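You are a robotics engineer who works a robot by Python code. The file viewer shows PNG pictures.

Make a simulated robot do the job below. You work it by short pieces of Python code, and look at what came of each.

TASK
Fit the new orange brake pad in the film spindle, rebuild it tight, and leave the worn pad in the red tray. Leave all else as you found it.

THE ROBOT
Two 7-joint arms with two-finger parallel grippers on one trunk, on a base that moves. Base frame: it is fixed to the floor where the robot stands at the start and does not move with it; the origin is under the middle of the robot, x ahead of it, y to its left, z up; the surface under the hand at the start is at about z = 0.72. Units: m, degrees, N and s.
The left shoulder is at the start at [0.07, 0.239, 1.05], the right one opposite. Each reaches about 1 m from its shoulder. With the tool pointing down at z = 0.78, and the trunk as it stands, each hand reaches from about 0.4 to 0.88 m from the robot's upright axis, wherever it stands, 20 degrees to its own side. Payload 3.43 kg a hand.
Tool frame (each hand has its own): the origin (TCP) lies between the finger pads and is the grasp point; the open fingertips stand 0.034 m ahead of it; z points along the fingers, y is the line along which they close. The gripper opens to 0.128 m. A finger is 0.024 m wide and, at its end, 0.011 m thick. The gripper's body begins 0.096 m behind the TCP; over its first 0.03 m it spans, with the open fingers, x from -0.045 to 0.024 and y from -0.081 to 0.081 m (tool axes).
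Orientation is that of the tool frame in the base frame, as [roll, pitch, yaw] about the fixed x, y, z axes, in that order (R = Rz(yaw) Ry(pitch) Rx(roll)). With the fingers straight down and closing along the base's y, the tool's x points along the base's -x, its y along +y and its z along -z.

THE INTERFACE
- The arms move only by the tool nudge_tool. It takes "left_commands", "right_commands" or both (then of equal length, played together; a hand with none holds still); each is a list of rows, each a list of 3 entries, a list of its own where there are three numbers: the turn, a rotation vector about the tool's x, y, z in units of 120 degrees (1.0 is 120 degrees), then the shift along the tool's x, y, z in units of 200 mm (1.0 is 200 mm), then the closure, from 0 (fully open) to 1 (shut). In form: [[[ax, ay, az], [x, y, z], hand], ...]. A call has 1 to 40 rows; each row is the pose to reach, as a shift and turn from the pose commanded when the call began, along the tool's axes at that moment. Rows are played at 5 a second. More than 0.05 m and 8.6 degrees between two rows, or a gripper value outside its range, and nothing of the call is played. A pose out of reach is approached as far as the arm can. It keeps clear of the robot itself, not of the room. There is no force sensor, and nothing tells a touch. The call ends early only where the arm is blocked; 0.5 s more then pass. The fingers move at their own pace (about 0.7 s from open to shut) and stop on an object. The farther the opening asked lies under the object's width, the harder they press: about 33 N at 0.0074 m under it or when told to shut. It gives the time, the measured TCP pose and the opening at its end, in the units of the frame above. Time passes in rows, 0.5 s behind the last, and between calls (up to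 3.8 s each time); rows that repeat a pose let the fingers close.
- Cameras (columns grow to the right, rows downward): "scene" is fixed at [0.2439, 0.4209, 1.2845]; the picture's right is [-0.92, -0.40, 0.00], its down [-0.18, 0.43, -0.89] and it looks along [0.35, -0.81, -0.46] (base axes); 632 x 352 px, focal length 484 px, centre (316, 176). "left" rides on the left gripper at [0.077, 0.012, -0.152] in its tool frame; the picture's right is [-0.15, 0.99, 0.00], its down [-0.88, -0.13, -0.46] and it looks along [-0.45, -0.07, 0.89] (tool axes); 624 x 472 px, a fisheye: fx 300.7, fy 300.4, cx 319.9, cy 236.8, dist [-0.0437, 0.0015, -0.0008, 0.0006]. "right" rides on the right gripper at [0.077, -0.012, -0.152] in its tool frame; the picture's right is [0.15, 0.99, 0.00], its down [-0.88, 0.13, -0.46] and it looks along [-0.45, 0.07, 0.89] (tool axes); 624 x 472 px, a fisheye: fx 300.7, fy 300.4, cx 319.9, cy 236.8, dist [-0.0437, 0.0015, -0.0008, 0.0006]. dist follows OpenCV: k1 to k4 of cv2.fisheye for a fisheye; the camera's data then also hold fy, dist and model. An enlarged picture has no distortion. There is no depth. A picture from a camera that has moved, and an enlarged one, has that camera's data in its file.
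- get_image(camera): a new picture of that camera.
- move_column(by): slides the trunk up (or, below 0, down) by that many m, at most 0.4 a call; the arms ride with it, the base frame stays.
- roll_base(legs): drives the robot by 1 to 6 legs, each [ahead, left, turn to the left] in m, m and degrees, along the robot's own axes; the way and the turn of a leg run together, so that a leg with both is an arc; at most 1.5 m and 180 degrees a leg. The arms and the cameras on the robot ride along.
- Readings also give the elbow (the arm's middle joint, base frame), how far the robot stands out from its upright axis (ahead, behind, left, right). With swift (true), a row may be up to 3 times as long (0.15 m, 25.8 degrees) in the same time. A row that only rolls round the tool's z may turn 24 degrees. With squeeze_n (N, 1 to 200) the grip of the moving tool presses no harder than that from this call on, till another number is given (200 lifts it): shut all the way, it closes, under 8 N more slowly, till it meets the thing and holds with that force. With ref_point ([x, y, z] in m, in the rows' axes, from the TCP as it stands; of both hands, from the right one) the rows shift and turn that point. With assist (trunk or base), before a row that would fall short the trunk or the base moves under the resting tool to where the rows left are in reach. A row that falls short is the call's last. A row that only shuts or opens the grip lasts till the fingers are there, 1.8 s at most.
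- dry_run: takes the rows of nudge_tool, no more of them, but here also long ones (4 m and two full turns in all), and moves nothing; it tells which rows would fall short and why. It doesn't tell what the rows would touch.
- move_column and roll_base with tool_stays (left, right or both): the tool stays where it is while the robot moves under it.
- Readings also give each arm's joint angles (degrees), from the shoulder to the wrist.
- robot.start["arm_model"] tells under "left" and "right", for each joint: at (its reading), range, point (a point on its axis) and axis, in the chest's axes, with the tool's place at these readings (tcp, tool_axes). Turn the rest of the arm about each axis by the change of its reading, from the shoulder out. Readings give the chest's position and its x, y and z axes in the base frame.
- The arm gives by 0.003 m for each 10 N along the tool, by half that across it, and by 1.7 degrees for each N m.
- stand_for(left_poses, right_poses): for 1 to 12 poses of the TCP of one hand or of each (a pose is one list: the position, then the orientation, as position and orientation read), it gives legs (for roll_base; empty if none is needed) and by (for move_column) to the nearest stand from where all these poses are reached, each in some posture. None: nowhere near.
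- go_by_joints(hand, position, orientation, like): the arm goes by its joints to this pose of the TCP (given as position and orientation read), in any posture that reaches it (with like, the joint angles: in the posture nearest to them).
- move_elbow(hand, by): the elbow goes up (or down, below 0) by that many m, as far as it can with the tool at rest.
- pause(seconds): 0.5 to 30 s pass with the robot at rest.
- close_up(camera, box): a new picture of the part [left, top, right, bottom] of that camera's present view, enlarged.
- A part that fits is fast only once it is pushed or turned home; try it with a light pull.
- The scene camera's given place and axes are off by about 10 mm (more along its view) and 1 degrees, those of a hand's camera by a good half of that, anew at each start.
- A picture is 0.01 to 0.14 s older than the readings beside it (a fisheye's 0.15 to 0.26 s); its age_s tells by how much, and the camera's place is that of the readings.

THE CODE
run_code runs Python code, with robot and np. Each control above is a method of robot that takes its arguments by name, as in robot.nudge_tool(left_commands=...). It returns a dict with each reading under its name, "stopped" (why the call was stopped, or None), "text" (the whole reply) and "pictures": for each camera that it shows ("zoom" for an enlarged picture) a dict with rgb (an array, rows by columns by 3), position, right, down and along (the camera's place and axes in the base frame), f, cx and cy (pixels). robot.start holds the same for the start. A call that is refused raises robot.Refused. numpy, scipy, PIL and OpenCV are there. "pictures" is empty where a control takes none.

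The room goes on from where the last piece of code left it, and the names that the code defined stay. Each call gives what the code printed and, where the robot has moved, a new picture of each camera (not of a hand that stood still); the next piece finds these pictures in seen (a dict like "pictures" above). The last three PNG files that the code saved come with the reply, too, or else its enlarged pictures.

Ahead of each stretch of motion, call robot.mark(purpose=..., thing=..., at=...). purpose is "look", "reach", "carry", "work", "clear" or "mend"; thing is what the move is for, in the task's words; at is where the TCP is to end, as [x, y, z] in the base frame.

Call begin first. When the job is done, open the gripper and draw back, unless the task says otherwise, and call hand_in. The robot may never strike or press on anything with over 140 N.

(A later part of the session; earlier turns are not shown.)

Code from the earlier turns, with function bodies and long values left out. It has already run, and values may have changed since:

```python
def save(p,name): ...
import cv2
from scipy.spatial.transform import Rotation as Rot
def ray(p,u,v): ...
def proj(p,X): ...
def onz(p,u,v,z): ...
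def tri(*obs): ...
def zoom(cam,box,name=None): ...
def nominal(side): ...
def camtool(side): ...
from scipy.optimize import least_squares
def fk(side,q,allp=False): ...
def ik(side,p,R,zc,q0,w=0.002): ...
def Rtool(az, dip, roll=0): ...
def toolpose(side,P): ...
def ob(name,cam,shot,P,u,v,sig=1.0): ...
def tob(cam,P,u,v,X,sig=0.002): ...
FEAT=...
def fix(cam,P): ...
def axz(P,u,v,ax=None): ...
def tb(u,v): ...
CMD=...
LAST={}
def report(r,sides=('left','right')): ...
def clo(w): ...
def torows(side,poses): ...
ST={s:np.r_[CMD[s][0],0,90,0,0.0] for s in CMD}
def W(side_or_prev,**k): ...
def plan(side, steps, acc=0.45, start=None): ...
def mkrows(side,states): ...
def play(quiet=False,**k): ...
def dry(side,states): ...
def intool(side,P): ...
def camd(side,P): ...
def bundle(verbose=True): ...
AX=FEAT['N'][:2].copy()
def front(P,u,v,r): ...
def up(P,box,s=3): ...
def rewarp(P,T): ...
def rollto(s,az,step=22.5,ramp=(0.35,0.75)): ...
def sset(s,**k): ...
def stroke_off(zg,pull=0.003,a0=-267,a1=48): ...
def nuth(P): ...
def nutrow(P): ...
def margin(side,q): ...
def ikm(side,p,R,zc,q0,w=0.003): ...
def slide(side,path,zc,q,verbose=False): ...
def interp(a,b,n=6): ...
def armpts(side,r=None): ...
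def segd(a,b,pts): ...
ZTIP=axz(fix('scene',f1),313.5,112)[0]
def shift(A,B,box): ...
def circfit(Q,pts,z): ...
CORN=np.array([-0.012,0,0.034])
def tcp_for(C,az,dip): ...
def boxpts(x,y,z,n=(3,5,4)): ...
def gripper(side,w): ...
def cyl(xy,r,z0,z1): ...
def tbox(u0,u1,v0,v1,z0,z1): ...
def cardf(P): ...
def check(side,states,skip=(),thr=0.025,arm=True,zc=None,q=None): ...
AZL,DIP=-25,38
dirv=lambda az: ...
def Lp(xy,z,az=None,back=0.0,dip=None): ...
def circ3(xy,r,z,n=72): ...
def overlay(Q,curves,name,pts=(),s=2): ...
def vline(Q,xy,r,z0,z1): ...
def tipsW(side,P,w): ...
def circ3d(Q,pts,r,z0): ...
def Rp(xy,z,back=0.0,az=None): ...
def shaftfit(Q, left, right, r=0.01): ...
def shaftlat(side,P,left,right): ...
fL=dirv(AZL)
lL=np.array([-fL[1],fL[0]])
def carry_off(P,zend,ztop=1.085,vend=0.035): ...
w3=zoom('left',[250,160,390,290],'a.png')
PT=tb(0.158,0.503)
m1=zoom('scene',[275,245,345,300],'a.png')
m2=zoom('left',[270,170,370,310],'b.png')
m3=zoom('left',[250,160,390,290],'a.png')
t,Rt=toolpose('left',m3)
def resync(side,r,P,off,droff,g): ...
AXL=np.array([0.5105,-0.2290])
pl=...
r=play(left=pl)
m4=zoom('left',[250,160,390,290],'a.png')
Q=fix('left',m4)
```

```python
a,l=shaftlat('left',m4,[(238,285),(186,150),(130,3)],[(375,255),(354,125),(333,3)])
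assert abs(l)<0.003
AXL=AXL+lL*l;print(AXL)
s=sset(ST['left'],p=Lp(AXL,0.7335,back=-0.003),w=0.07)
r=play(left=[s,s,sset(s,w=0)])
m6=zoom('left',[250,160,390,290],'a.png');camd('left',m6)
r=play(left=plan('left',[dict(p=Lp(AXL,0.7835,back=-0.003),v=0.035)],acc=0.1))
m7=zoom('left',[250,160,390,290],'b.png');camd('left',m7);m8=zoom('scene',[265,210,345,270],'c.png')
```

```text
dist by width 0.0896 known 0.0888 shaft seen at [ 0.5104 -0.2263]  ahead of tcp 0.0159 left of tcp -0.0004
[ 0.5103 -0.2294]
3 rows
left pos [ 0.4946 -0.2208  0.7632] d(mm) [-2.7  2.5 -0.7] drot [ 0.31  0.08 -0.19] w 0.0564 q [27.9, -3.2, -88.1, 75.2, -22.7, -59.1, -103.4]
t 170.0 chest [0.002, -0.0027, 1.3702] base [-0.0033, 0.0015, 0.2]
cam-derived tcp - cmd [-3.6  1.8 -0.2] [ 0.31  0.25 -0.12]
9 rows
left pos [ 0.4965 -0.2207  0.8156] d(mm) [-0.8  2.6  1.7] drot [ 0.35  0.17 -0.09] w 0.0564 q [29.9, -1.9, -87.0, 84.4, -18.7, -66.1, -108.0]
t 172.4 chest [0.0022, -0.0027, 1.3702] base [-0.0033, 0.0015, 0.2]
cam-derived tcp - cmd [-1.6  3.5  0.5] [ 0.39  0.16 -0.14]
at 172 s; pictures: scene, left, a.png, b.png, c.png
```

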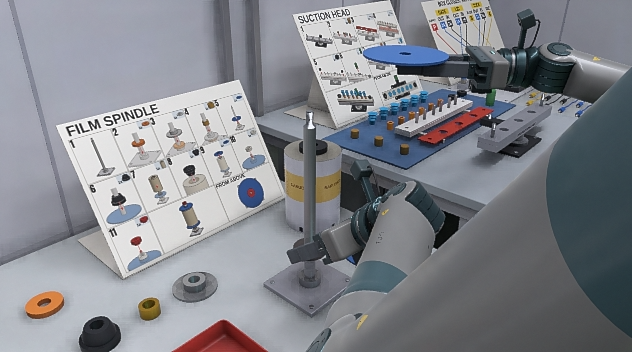

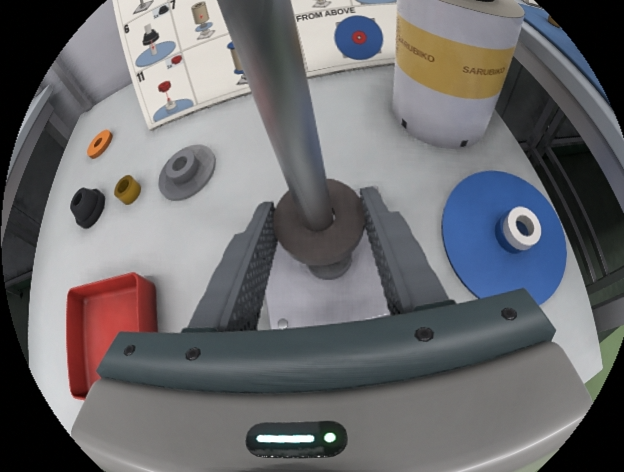

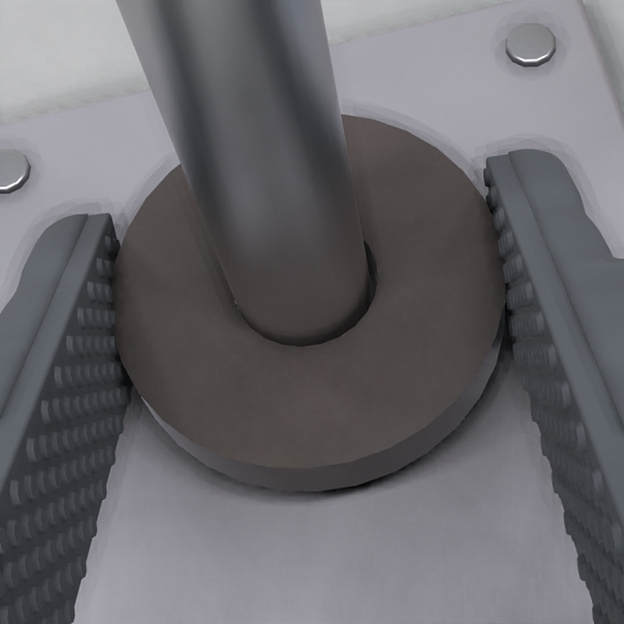

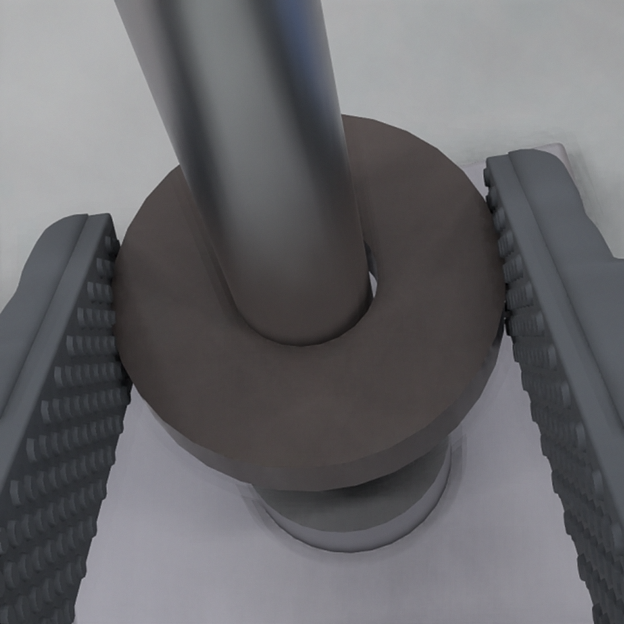

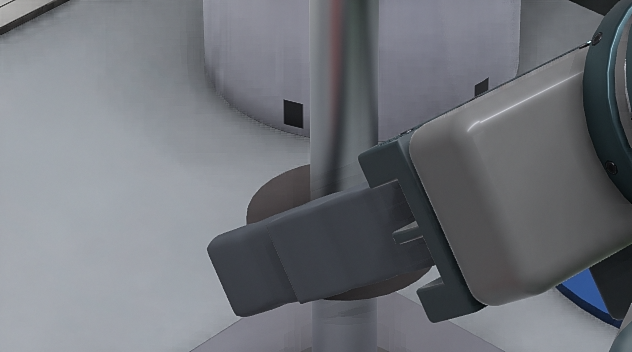

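```python
robot.mark(purpose='carry',thing='worn brake pad to the red tray',at=Lp(PT,0.7245,az=-19).tolist())
r=play(left=plan('left',[dict(p=Lp(AXL+lL*0.0007,0.80,back=-0.003),v=0.05,r=0.005),dict(p=Lp(AXL+lL*0.0013,0.92,back=-0.003),v=0.05)],acc=0.1))
m9=zoom('left',[250,160,390,290],'a.png');camd('left',m9);m10=zoom('scene',[265,140,345,210],'c.png')
```

```text
17 rows
left pos [ 0.4965 -0.2211  0.9509] d(mm) [-1.3  1.   0.5] drot [ 0.34  0.28 -0.16] w 0.0564 q [36.3, -2.3, -82.6, 102.9, -9.6, -84.1, -116.7]
t 176.1 chest [0.0019, -0.0025, 1.3702] base [-0.0033, 0.0015, 0.2]
cam-derived tcp - cmd [-2.2  2.   1.3] [ 0.4   0.43 -0.11]
at 176 s; pictures: scene, right, left, a.png, c.png
```

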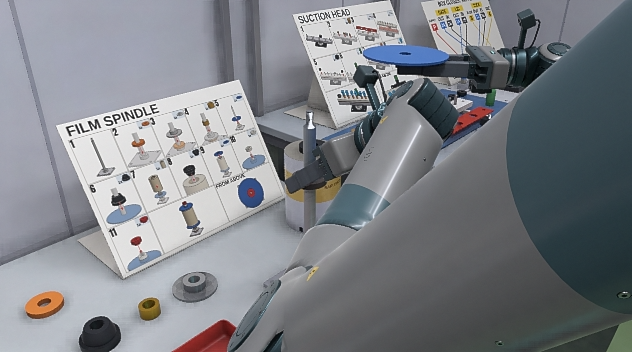

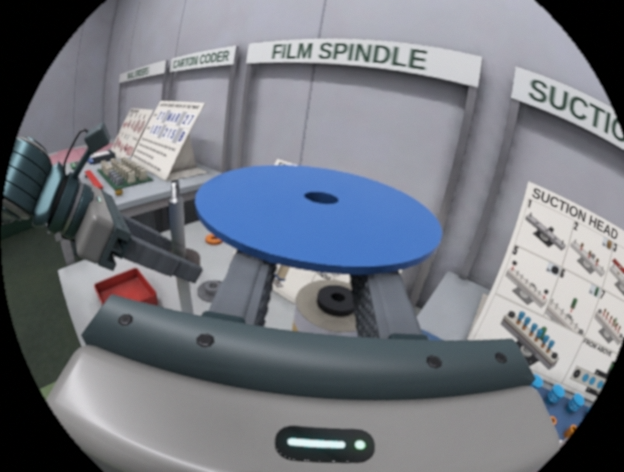

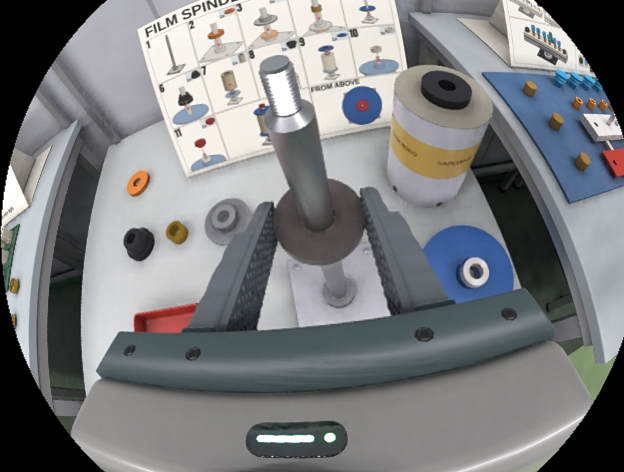

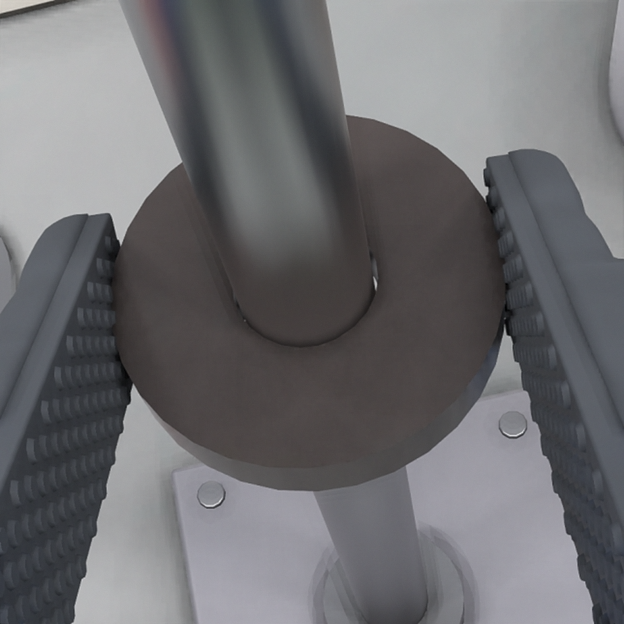

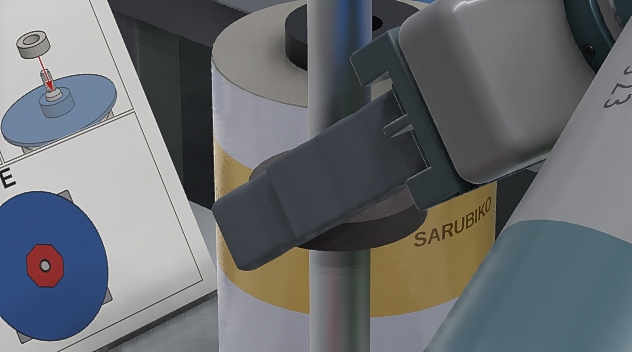

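```python
A2=AXL+lL*0.0018-fL*0.0003
pl=plan('left',[dict(p=Lp(A2,1.02,back=-0.003),v=0.05,r=0.01),dict(p=Lp(A2,1.09,back=-0.003),v=0.09,r=0.02),dict(p=Lp(A2+0.55*(PT-A2),1.085),r=0.06),dict(p=Lp(PT,0.87,az=-19),az=-19,r=0.07),dict(p=Lp(PT,0.755,az=-19),r=0.005),dict(p=Lp(PT,0.7255,az=-19),v=0.04)],acc=0.25)
check('left',pl);dry('left',pl)
r=play(left=pl)
w4=zoom('left',[180,100,460,330],'b.png');camd('left',w4)
```

```text
left 32 rows; near: {('finger', 'shaft'): (0.0065, 0), ('finger', 'table'): (0.0065, 31), ('finger', 'trayN'): (0.0191, 31)} ik err 0.01 q end [  40.   24. -103.   94.  -21.  -60.  -83.]
every row is in reach
32 rows
left pos [0.5351 0.027  0.758 ] d(mm) [0.4 3.1 2.1] drot [-0.05  0.23 -0.06] w 0.0564 q [20.4, 23.8, -73.0, 95.5, -21.9, -51.5, -109.7]
t 183.0 chest [0.0026, -0.0013, 1.3671] base [-0.0033, 0.0015, 0.2]
cam-derived tcp - cmd [-0.9  2.5  1.4] [-0.02  0.34  0.01]
at 183 s; pictures: scene, right, left, b.png
```

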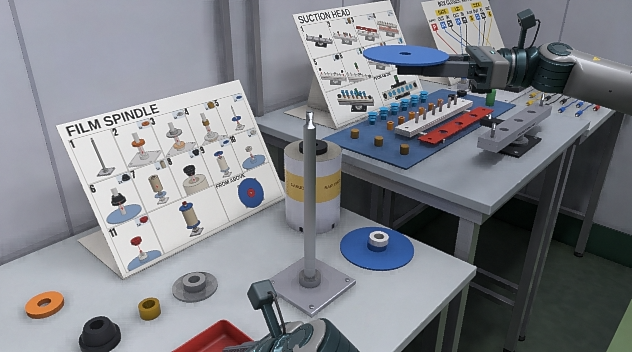

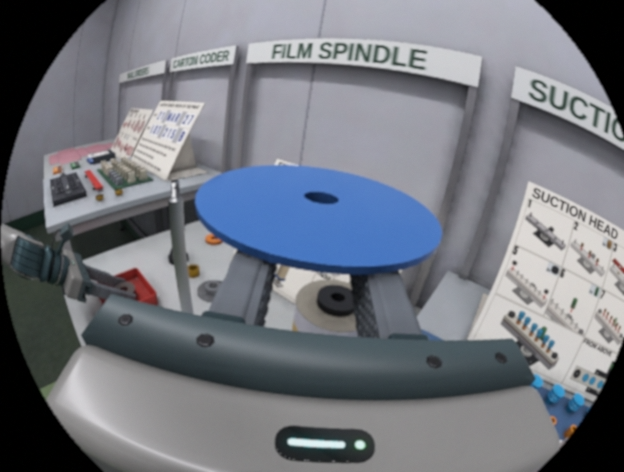

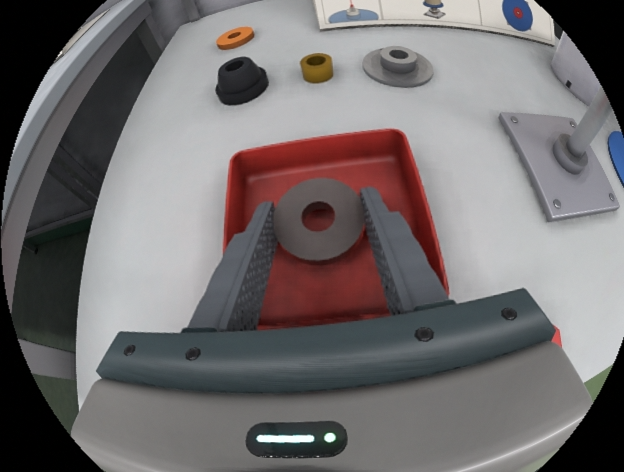

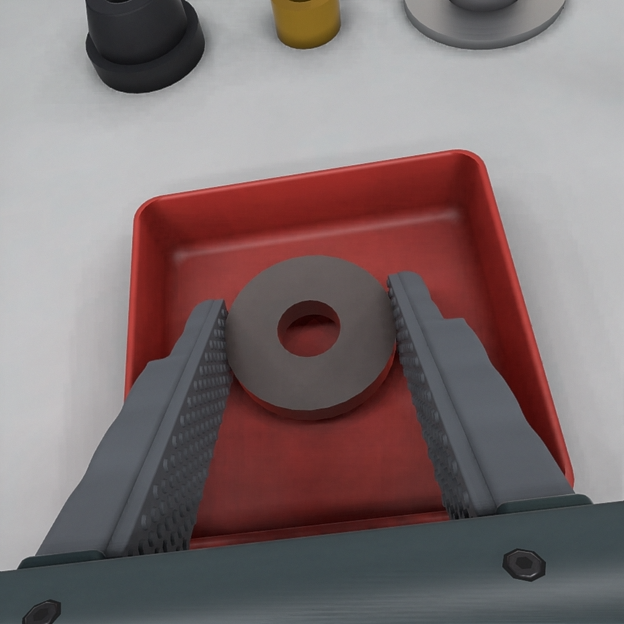

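```python
robot.mark(purpose='clear',thing='worn brake pad in the red tray',at=Lp(PT,0.80,az=-19).tolist())
r=play(left=[sset(ST['left'],w=0.076)],quiet=True)
w5=zoom('left',[180,100,460,330],'a.png')
PP=np.array([0.9015,0.0042])+np.array([0.0012,-0.0025])
robot.mark(purpose='reach',thing='new orange brake pad',at=Lp(PP,0.721).tolist())
pl=plan('left',[dict(p=Lp(PT,0.80,az=-19),r=0.03),dict(p=Lp(PP,0.985,back=0.075),az=AZL,w=0.084)]);check('left',pl);dry('left',pl)
r=play(left=pl)
r=robot.move_column(by=-0.17)
for s in ST: ST[s][2]-=0.17;CMD[s][0]=ST[s][:3].copy()
report(r)
pl=plan('left',[dict(p=Lp(PP,0.76,back=0.01),r=0.015,v=0.15),dict(p=Lp(PP,0.736),v=0.05)]);check('left',pl);dry('left',pl)
```

```text
left 13 rows; near: {('finger', 'table'): (0.0148, 0), ('finger', 'trayR'): (0.0094, 0), ('finger', 'trayL'): (0.0102, 0)} ik err 0.0 q end [  58.   22.  -70.   81.   30.  -48. -140.]
every row is in reach
13 rows
left pos [0.8191 0.0431 1.0147] d(mm) [ 0.1  2.3 -0.7] drot [ 0.  0. -0.] w 0.0843 q [59.3, 22.9, -70.9, 81.6, 30.5, -47.5, -139.4]
t 186.8 chest [0.0034, -0.0008, 1.3672] base [-0.0033, 0.0015, 0.2]
left pos [0.8195 0.0443 0.8462] d(mm) [0.5 3.5 0.8] drot [ 0.  0. -0.] w 0.0843 q [59.2, 22.9, -70.5, 81.7, 30.4, -47.6, -139.7]
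right pos [ 0.4002 -0.4452  0.9168] d(mm) [-0.8  1.   1.8] drot [ 0.18 -0.1   0.1 ] w 0.0388 q [-39.5, 24.4, 36.4, 126.9, -66.2, 30.1, -71.3]
t 189.3 chest [0.0023, -0.0, 1.198] base [-0.0033, 0.0015, 0.2]
left 7 rows; near: {('finger', 'table'): (0.017, 6)} ik err 0.0 q end [  60.    9.  -74.   49.   37.  -30. -150.]
every row is in reach
at 189 s; pictures: scene, right, left, a.png
```

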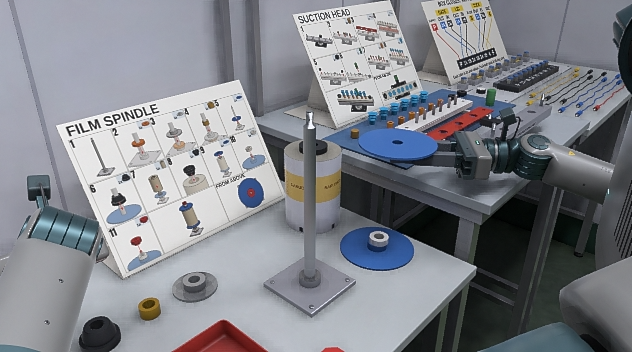

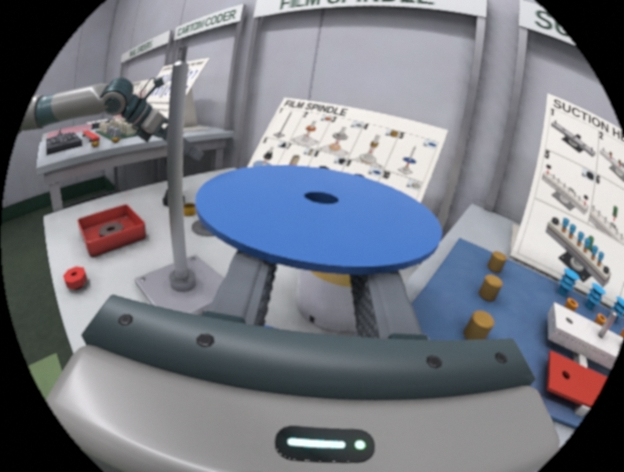

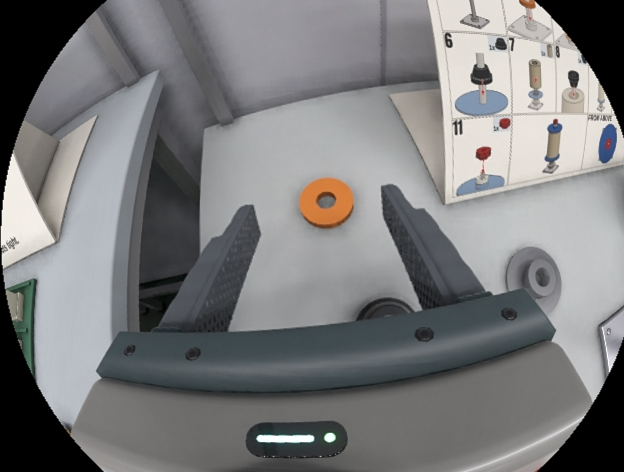

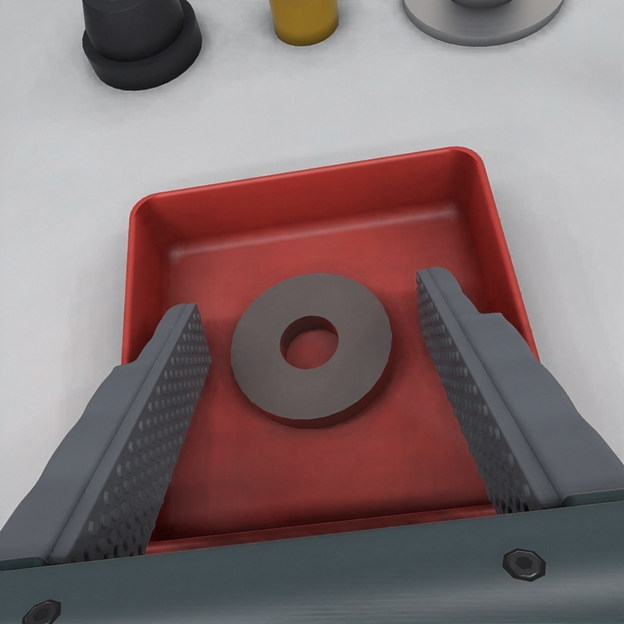

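```python
def edgefit(Q,mask_fn,c0,r0,z,dr=0.004,angs=None,sign=1):
    # points on a circle's edge, found as the strongest step of mask_fn along the radius
    M=mask_fn(Q['rgb'].astype(np.float32));pts=[]
    for a in (np.linspace(0,360,48,endpoint=False) if angs is None else angs):
        rr=np.linspace(r0-dr,r0+dr,81);uv=proj(Q,np.c_[c0[0]+rr*np.cos(np.radians(a)),c0[1]+rr*np.sin(np.radians(a)),np.full(81,z)])
        v=cv2.remap(M,uv[:,0].astype(np.float32)[None],uv[:,1].astype(np.float32)[None],cv2.INTER_LINEAR)[0]
        g=-sign*np.convolve(v,[1,1,0,-1,-1],'valid');pts.append(uv[np.argmax(g)+2])
    return np.array(pts)
p2=zoom('left',[285,165,370,240],'a.png');camd('left',p2);Q=fix('left',p2)
Rch=lambda a:a[...,0]-a[...,2]
pts=edgefit(Q,Rch,[0.9015,0.0042],0.029,0.7295);print(circfit(Q,pts,0.7295),circ3d(Q,pts,0.029,0.7295))
c,_,_=circfit(Q,pts,0.7295);PP=c+np.array([0.0003,-0.0028]);print(PP)
pl=plan('left',[dict(p=Lp(PP,0.76,back=0.01),r=0.015,v=0.15),dict(p=Lp(PP,0.7235),v=0.045)]);check('left',pl)
r=play(left=pl)
p3=zoom('left',[250,160,390,290],'b.png');camd('left',p3)
```

```text
cam-derived tcp - cmd [-0.7  3.4  0.5] [0.03 0.13 0.1 ]
(array([0.9002, 0.0035]), np.float64(0.029148654751205094), np.float64(0.0009747172697194016)) (array([0.8994, 0.0038, 0.731 ]), np.float64(0.0009677554084957107))
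[0.9005 0.0007]
left 8 rows; near: {('finger', 'table'): (0.0045, 7), ('body', 'cone'): (0.0225, 7)} ik err 0.0 q end [  59.    8.  -74.   48.   37.  -29. -150.]
8 rows
left pos [0.8842 0.0131 0.7528] d(mm) [-0.5  5.  -1.1] drot [0.  0.  0.1] w 0.0843 q [59.6, 8.8, -74.8, 48.5, 37.2, -28.3, -150.2]
t 191.3 chest [0.0025, -0.0003, 1.1979] base [-0.0033, 0.0015, 0.2]
cam-derived tcp - cmd [-2.   3.2 -1.3] [0.04 0.21 0.05]
at 191 s; pictures: scene, right, left, a.png, b.png
```

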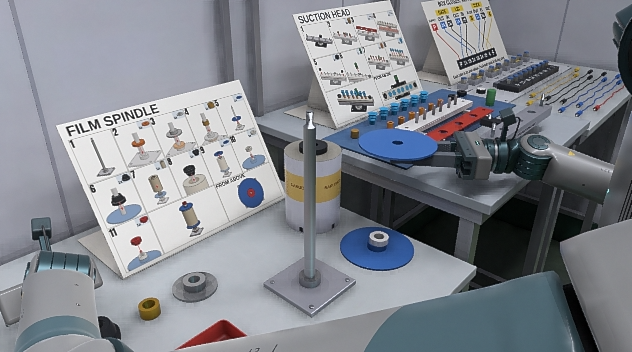

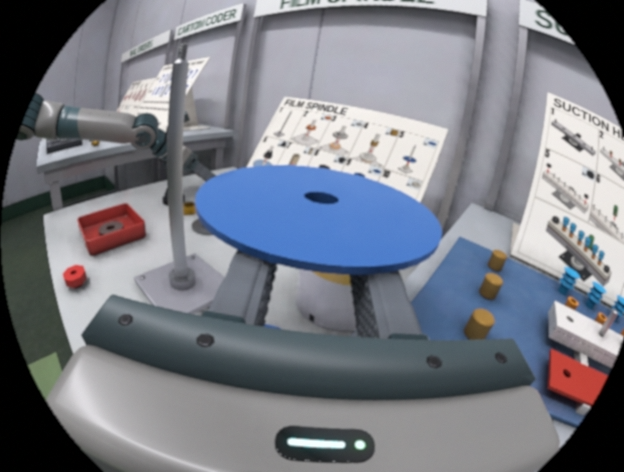

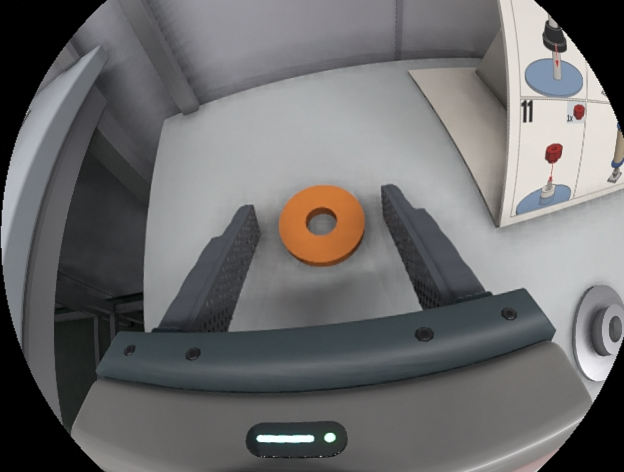

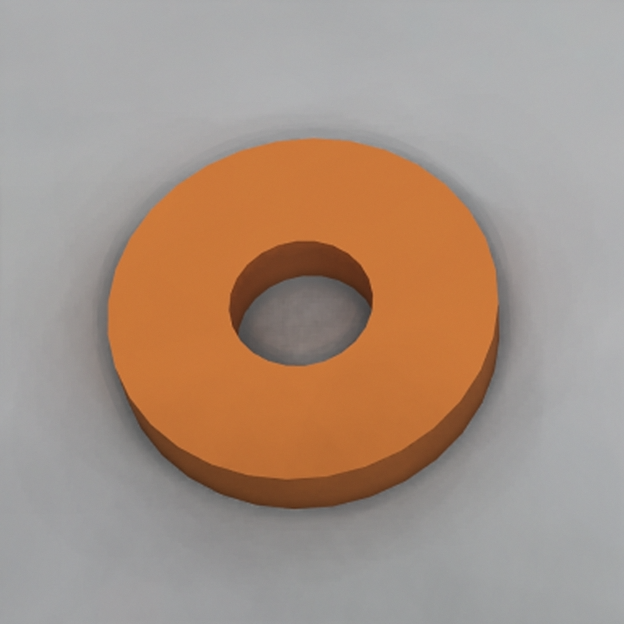

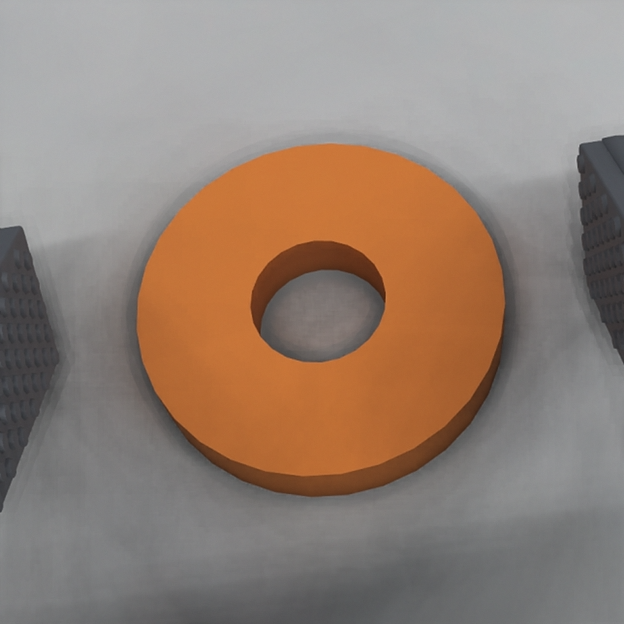

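```python
def rel(side,P,pts,r,z0):
    # circle (radius r, level) relative to the finger corner: ahead, left, up
    Q=fix(side,P);x,e=circ3d(Q,pts,r,z0);t,Rt=toolpose(side,P);d=x-(t+Rt@CORN)
    f=dirv(ST[side][3]);return np.array([d[:2]@f,d[:2]@[-f[1],f[0]],d[2]]),e
Q=fix('left',p3)
lum=lambda a:a.mean(2)
pts=np.vstack([edgefit(Q,Rch,[0.9012,0.0035],0.029,0.7295,0.003,np.arange(-115,66,10)),edgefit(Q,lum,[0.9012,0.0035],0.029,0.7295,0.0018,np.arange(115,200,10))])
print('new',rel('left',p3,pts,0.029,0.7295))
print('new by hand',rel('left',p3,[(137,312),(505,303),(330,143),(312,476),(190,428),(450,425)],0.029,0.7295))
print('worn first grip',rel('left',w3,[(131,322),(503,312),(313,482),(190,440),(450,428),(357,147)],0.029,0.7533))
print('worn deep grip',rel('left',m6,[(113,300),(507,285),(305,466),(170,420),(450,410),(345,115)],0.029,0.7533))
```

```text
new (array([ 0.0013, -0.0005,  0.0057]), np.float64(5.027624144818201e-05))
new by hand (array([ 0.0012, -0.0008,  0.006 ]), np.float64(0.00022995120008933062))
worn first grip (array([-0.0003, -0.0002,  0.0077]), np.float64(0.00017953702116417717))
worn deep grip (array([-0.0019, -0.0003,  0.0189]), np.float64(0.00016399250026119733))
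at 191 s; pictures: none, as the robot has not moved
```

```python
s=sset(ST['left'],d=[*(fL*0.003-lL*0.0003),-0.0023],w=0.072)
r=play(left=[s,s,s,sset(s,w=0)])
NEWGRIP=ST['left'].copy();p4=zoom('left',[250,160,390,290],'a.png');camd('left',p4)
assert 0.054<LAST['left_grip_width']<0.060
robot.mark(purpose='carry',thing='new orange brake pad onto the shaft',at=Lp(AXL,0.7445).tolist())
pl=plan('left',[dict(p=Lp(PP,0.775,back=0.0),r=0.03,v=0.12),dict(p=Lp(PP+0.6*(AXL-PP),0.905))],acc=0.3);check('left',pl);dry('left',pl)
r=play(left=pl)
p5=zoom('left',[250,160,390,290],'b.png');print(shift(p4,p5,(200,200,450,460)))
r=robot.move_column(by=0.17)
for s in ST: ST[s][2]+=0.17;CMD[s][0]=ST[s][:3].copy()
report(r)
```

```text
4 rows
left pos [0.8881 0.0093 0.7503] d(mm) [ 0.8  2.7 -1.3] drot [0.18 0.25 0.08] w 0.0557 q [59.9, 7.8, -75.2, 46.5, 38.4, -27.5, -151.2]
t 193.5 chest [0.0024, -0.0003, 1.1979] base [-0.0033, 0.0015, 0.2]
cam-derived tcp - cmd [-1.1  2.6 -0.1] [0.17 0.23 0.01]
left 13 rows; near: {('finger', 'table'): (0.0075, 0)} ik err 0.0 q end [  59.    8.  -73.  106.   17.  -82. -121.]
every row is in reach
13 rows
left pos [ 0.6509 -0.1264  0.9346] d(mm) [ 0.3  3.6 -0.8] drot [ 0.27  0.43 -0.02] w 0.0557 q [59.2, 9.0, -72.3, 107.0, 17.8, -82.5, -121.4]
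t 196.5 chest [0.0027, -0.002, 1.198] base [-0.0033, 0.0015, 0.2]
(-162.54, -105.01, 0.44)
left pos [ 0.6505 -0.1273  1.1031] d(mm) [-0.1  2.7 -2.3] drot [0.21 0.45 0.  ] w 0.0557 q [58.8, 8.9, -71.9, 106.9, 17.5, -82.6, -121.7]
right pos [ 0.3999 -0.4458  1.0857] d(mm) [-1.1  0.4  0.7] drot [ 0.1  -0.03  0.1 ] w 0.0388 q [-39.4, 24.2, 36.3, 126.8, -66.3, 30.3, -71.4]
t 199.1 chest [0.0035, -0.0033, 1.3683] base [-0.0033, 0.0015, 0.2]
at 199 s; pictures: scene, right, left, a.png, b.png
```

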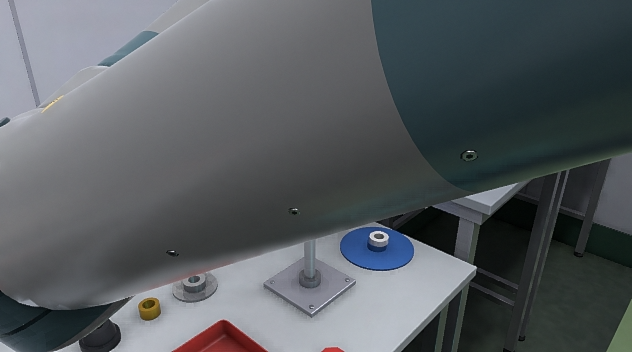

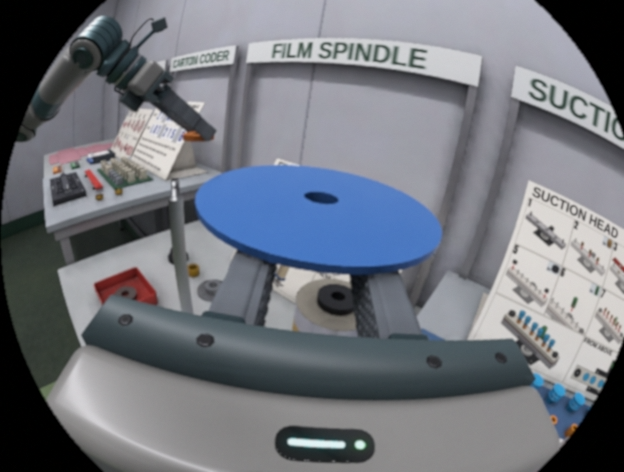

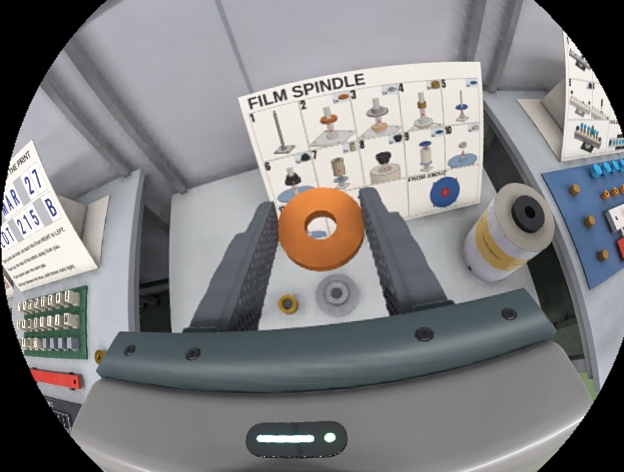

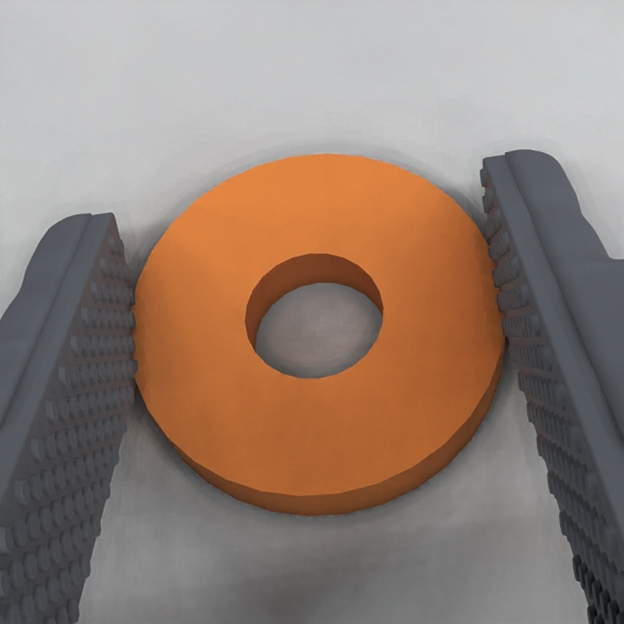

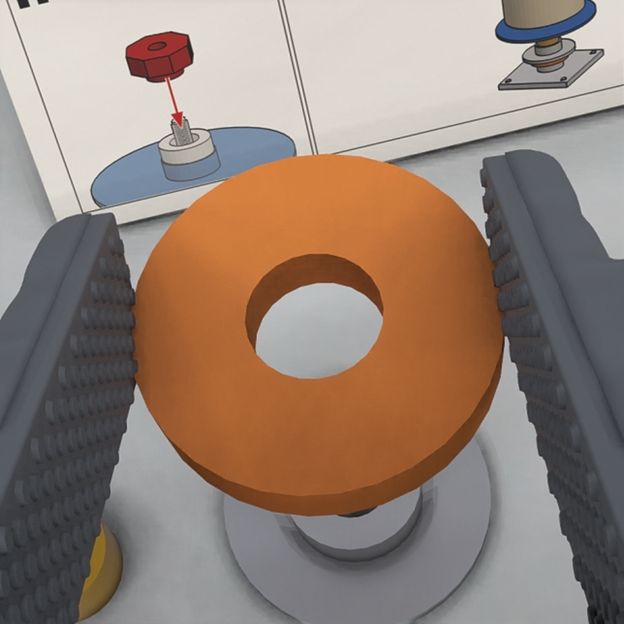

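```python
rn,e=rel('left',p4,[(134,335),(503,320),(312,495),(190,452),(450,440),(328,154)],0.029,0.7295);print(rn,e)
ATOP=A2+fL*(0.003-0.0019-rn[0])+lL*(-0.0003-rn[1]);print(ATOP)
pl=plan('left',[dict(p=Lp(ATOP,1.078),r=0.012,v=0.15),dict(p=Lp(ATOP,1.0435),v=0.035)],acc=0.25);check('left',pl);dry('left',pl)
pl+= [pl[-1]]
r=play(left=pl)
i1=zoom('left',[285,190,355,255],'a.png');camd('left',i1);i2=zoom('scene',[275,95,345,145],'b.png')
```

```text
[-0.002  -0.0002  0.0073] 0.00023369723818579508
[ 0.5135 -0.2291]
left 13 rows; near: {('finger', 'shaft'): (0.0068, 11)} ik err 0.0 q end [  58.   -5.  -89.  112.    9.  -98. -103.]
every row is in reach
14 rows
left pos [ 0.4984 -0.218   1.0738] d(mm) [ 0.6  3.7 -0.1] drot [0.21 0.45 0.  ] w 0.0557 q [52.5, -4.7, -83.4, 113.5, 5.1, -99.2, -110.4]
t 202.6 chest [0.0033, -0.0026, 1.3696] base [-0.0033, 0.0015, 0.2]
cam-derived tcp - cmd [-0.7  3.4  0.7] [0.21 0.4  0.03]
at 203 s; pictures: scene, left, a.png, b.png
```

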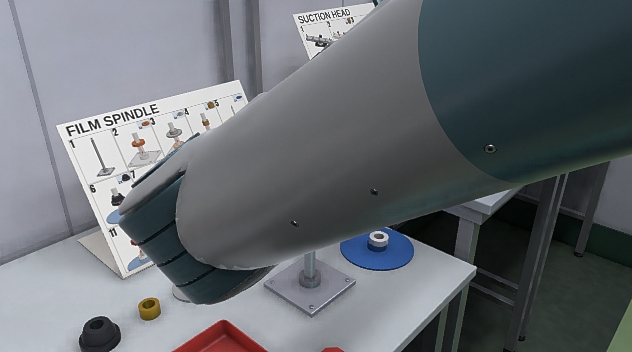

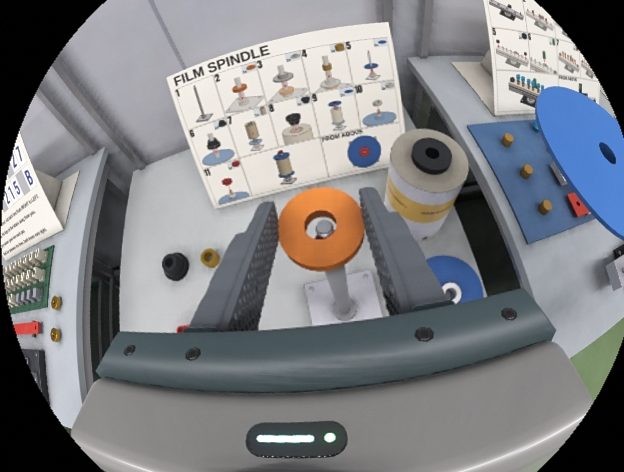

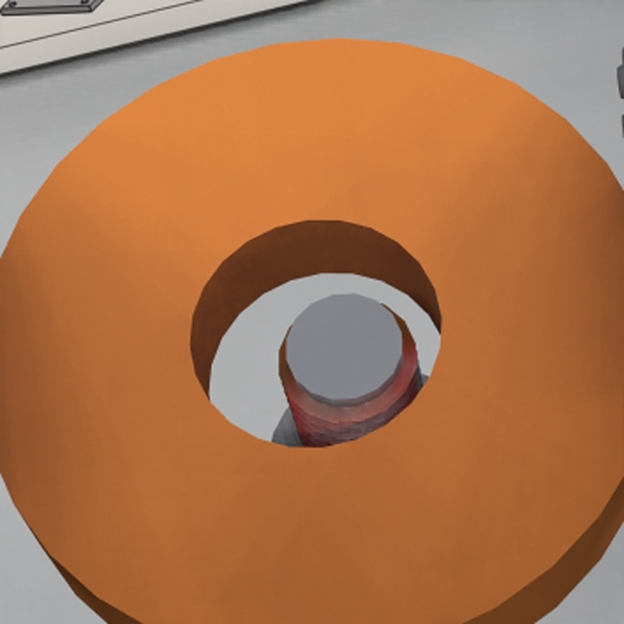

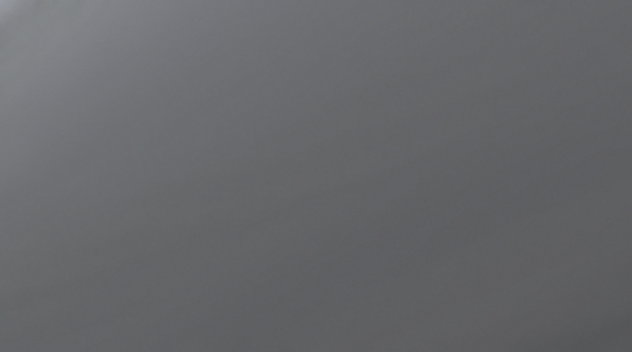

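```python
Q=fix('left',i1)
def offs(side,P,tip,hole,ztip,zhole):
    Q=fix(side,P);d=onz(Q,*tip,ztip)[:2]-onz(Q,*hole,zhole)[:2];f=dirv(ST[side][3]);print('tip - hole: ahead',round(d@f,4),'left',round(d@[-f[1],f[0]],4));return d
ch,rh,_=circfit(Q,[(190,342),(441,325),(325,219),(310,448)],1.0524);ct,rt,_=circfit(Q,[(286,350),(403,343),(347,293),(342,402)],ZTIP);print(rh,rt,(ct-ch)@fL,(ct-ch)@lL)
ATOP=ATOP+(ct-ch);print(ATOP)
pl=plan('left',[dict(p=Lp(ATOP,1.037),r=0.002,v=0.02),dict(p=Lp(ATOP,0.99),v=0.025)],acc=0.1)
r=play(left=pl)
i3=zoom('left',[250,160,390,290],'a.png');camd('left',i3)
```

```text
0.010712380743919954 0.005010688971674628 -0.0019082219016079865 -0.002347738211344268
[ 0.5108 -0.2304]
13 rows
left pos [ 0.4949 -0.219   1.0218] d(mm) [-0.1  4.   1.4] drot [-0.04 -0.09  0.  ] w 0.0557 q [48.8, -3.1, -87.5, 110.1, 0.0, -93.6, -108.5]
t 205.6 chest [0.0023, -0.0033, 1.3672] base [-0.0033, 0.0015, 0.2]
cam-derived tcp - cmd [-0.2  2.6  1.2] [-0.1  -0.21 -0.03]
at 206 s; pictures: scene, right, left, a.png
```

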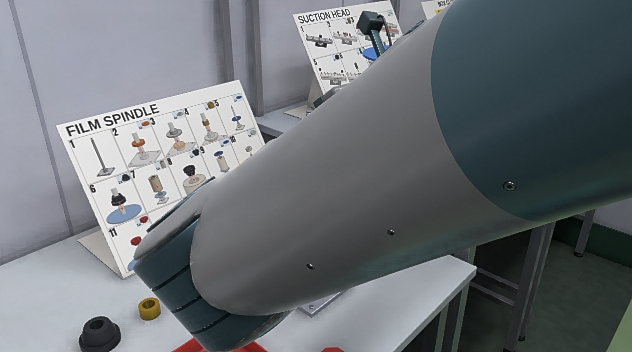

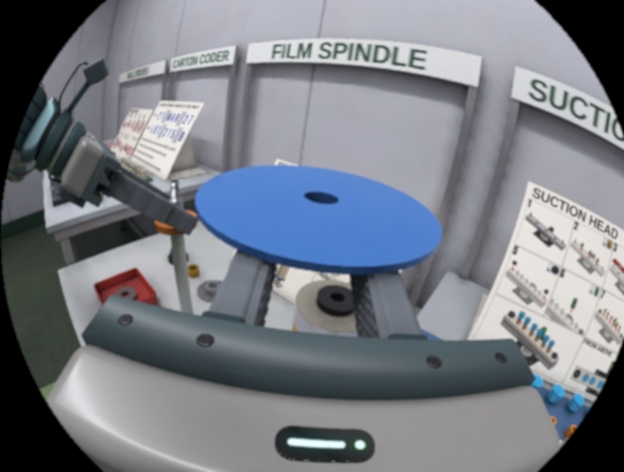

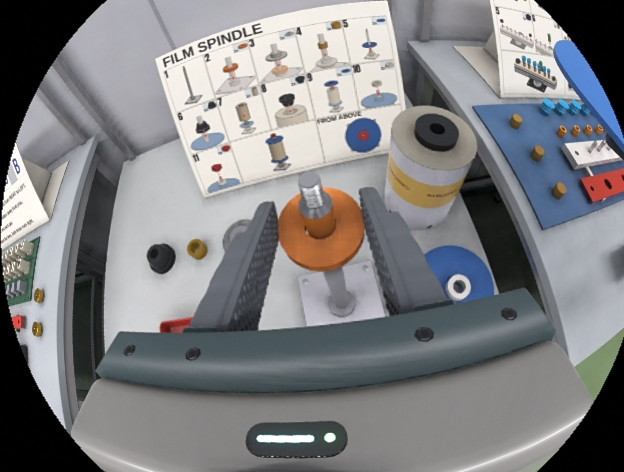

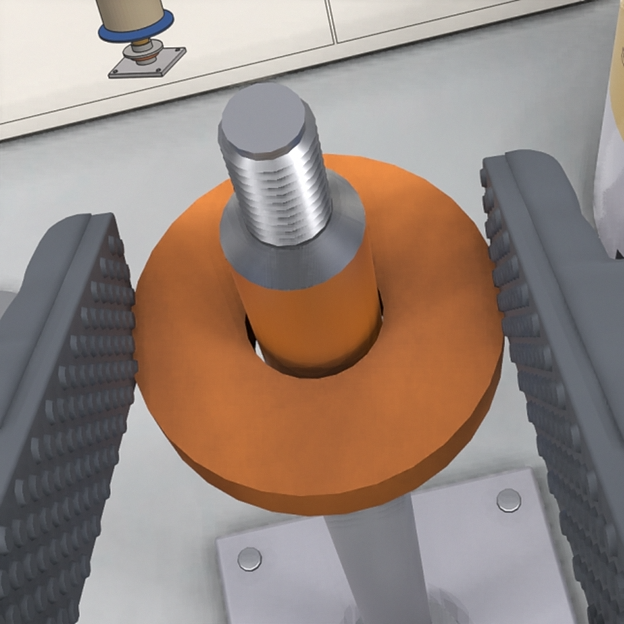

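```python
ABOT=np.array([0.5121,-0.2306]);ATOP=ATOP-lL*0.0002
r=play(left=plan('left',[dict(p=Lp((ATOP+ABOT)/2-fL*0.0002,0.87),v=0.05)],acc=0.1))
i4=zoom('left',[270,180,370,280],'a.png');camd('left',i4)
```

```text
15 rows
left pos [ 0.4946 -0.2193  0.8996] d(mm) [-0.9  3.8 -0.8] drot [-0.1  -0.06 -0.08] w 0.0557 q [42.3, -1.1, -94.4, 97.5, -8.3, -79.5, -102.6]
t 209.0 chest [0.002, -0.0031, 1.3672] base [-0.0033, 0.0015, 0.2]
cam-derived tcp - cmd [-1.5  3.8  0.6] [-0.05 -0.14 -0.  ]
at 209 s; pictures: scene, right, left, a.png
```

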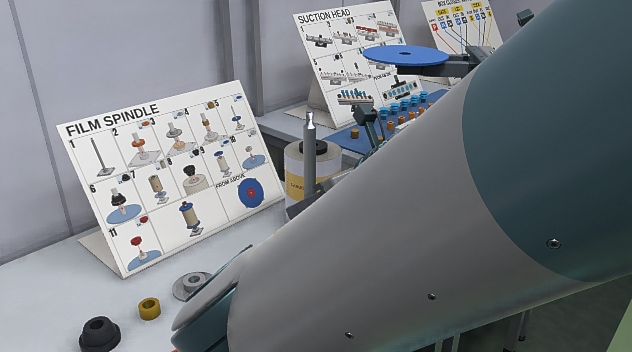

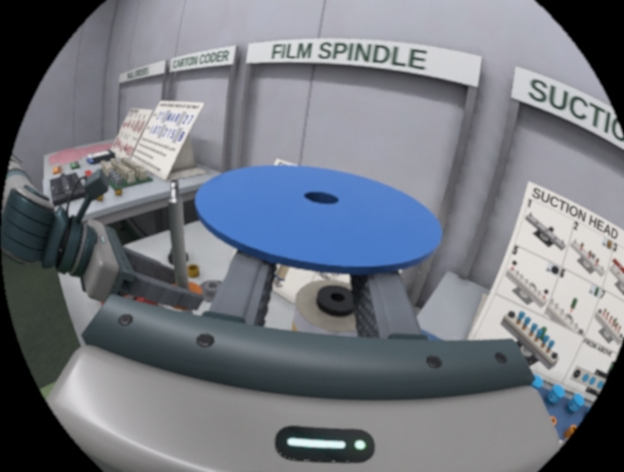

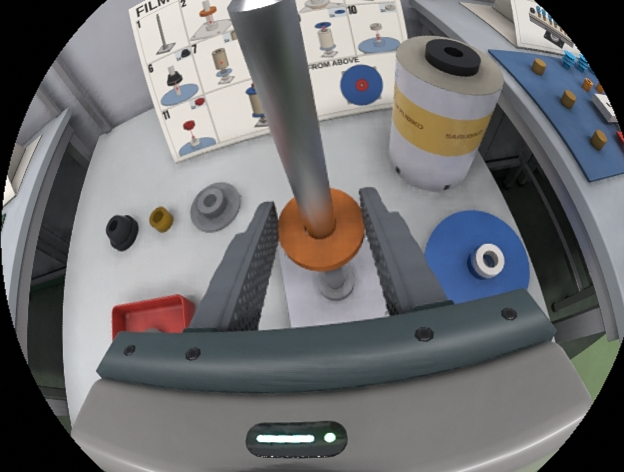

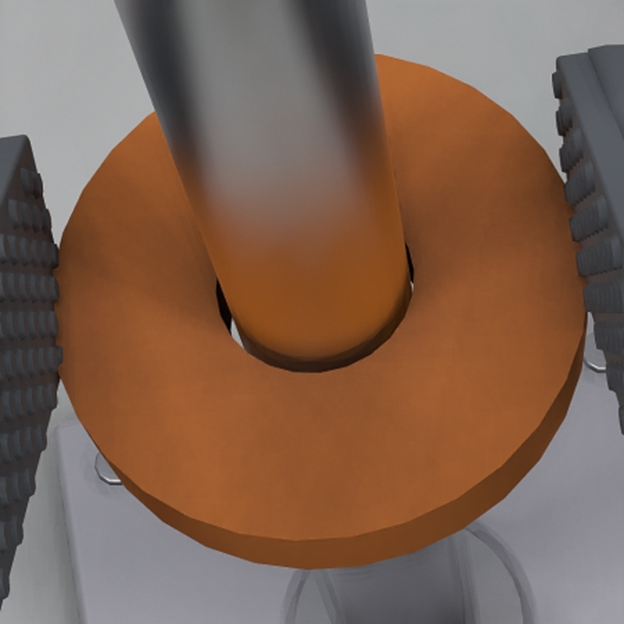

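```python
ABOT=ABOT+fL*0.0002-lL*0.0002
r=play(left=plan('left',[dict(p=Lp(ABOT,0.755),v=0.05,r=0.003),dict(p=Lp(ABOT,0.7432),v=0.025)],acc=0.1))
i5=zoom('left',[250,160,390,290],'a.png');camd('left',i5)
print(rel('left',p4,[(134,335),(503,320),(312,495),(190,452),(450,440),(328,154)],0.029,0.7295))
Q=fix('left',i5);overlay(Q,[circ3(AX,.029,.7533),circ3(AX,.029,.7433)],'b.png',[FEAT['B2'],FEAT['B4']])
```

```text
16 rows
left pos [ 0.4956 -0.2188  0.7746] d(mm) [-0.8  4.7  1. ] drot [-0.06  0.03  0.02] w 0.0557 q [35.6, -3.0, -98.4, 77.8, -17.0, -63.8, -94.5]
t 212.6 chest [0.0028, -0.003, 1.3685] base [-0.0033, 0.0015, 0.2]
cam-derived tcp - cmd [-1.2  4.3  2.4] [-0.07  0.09  0.02]
(array([-0.002 , -0.0002,  0.0073]), np.float64(0.00023369723818579508))
at 213 s; pictures: scene, left, a.png, b.png
```

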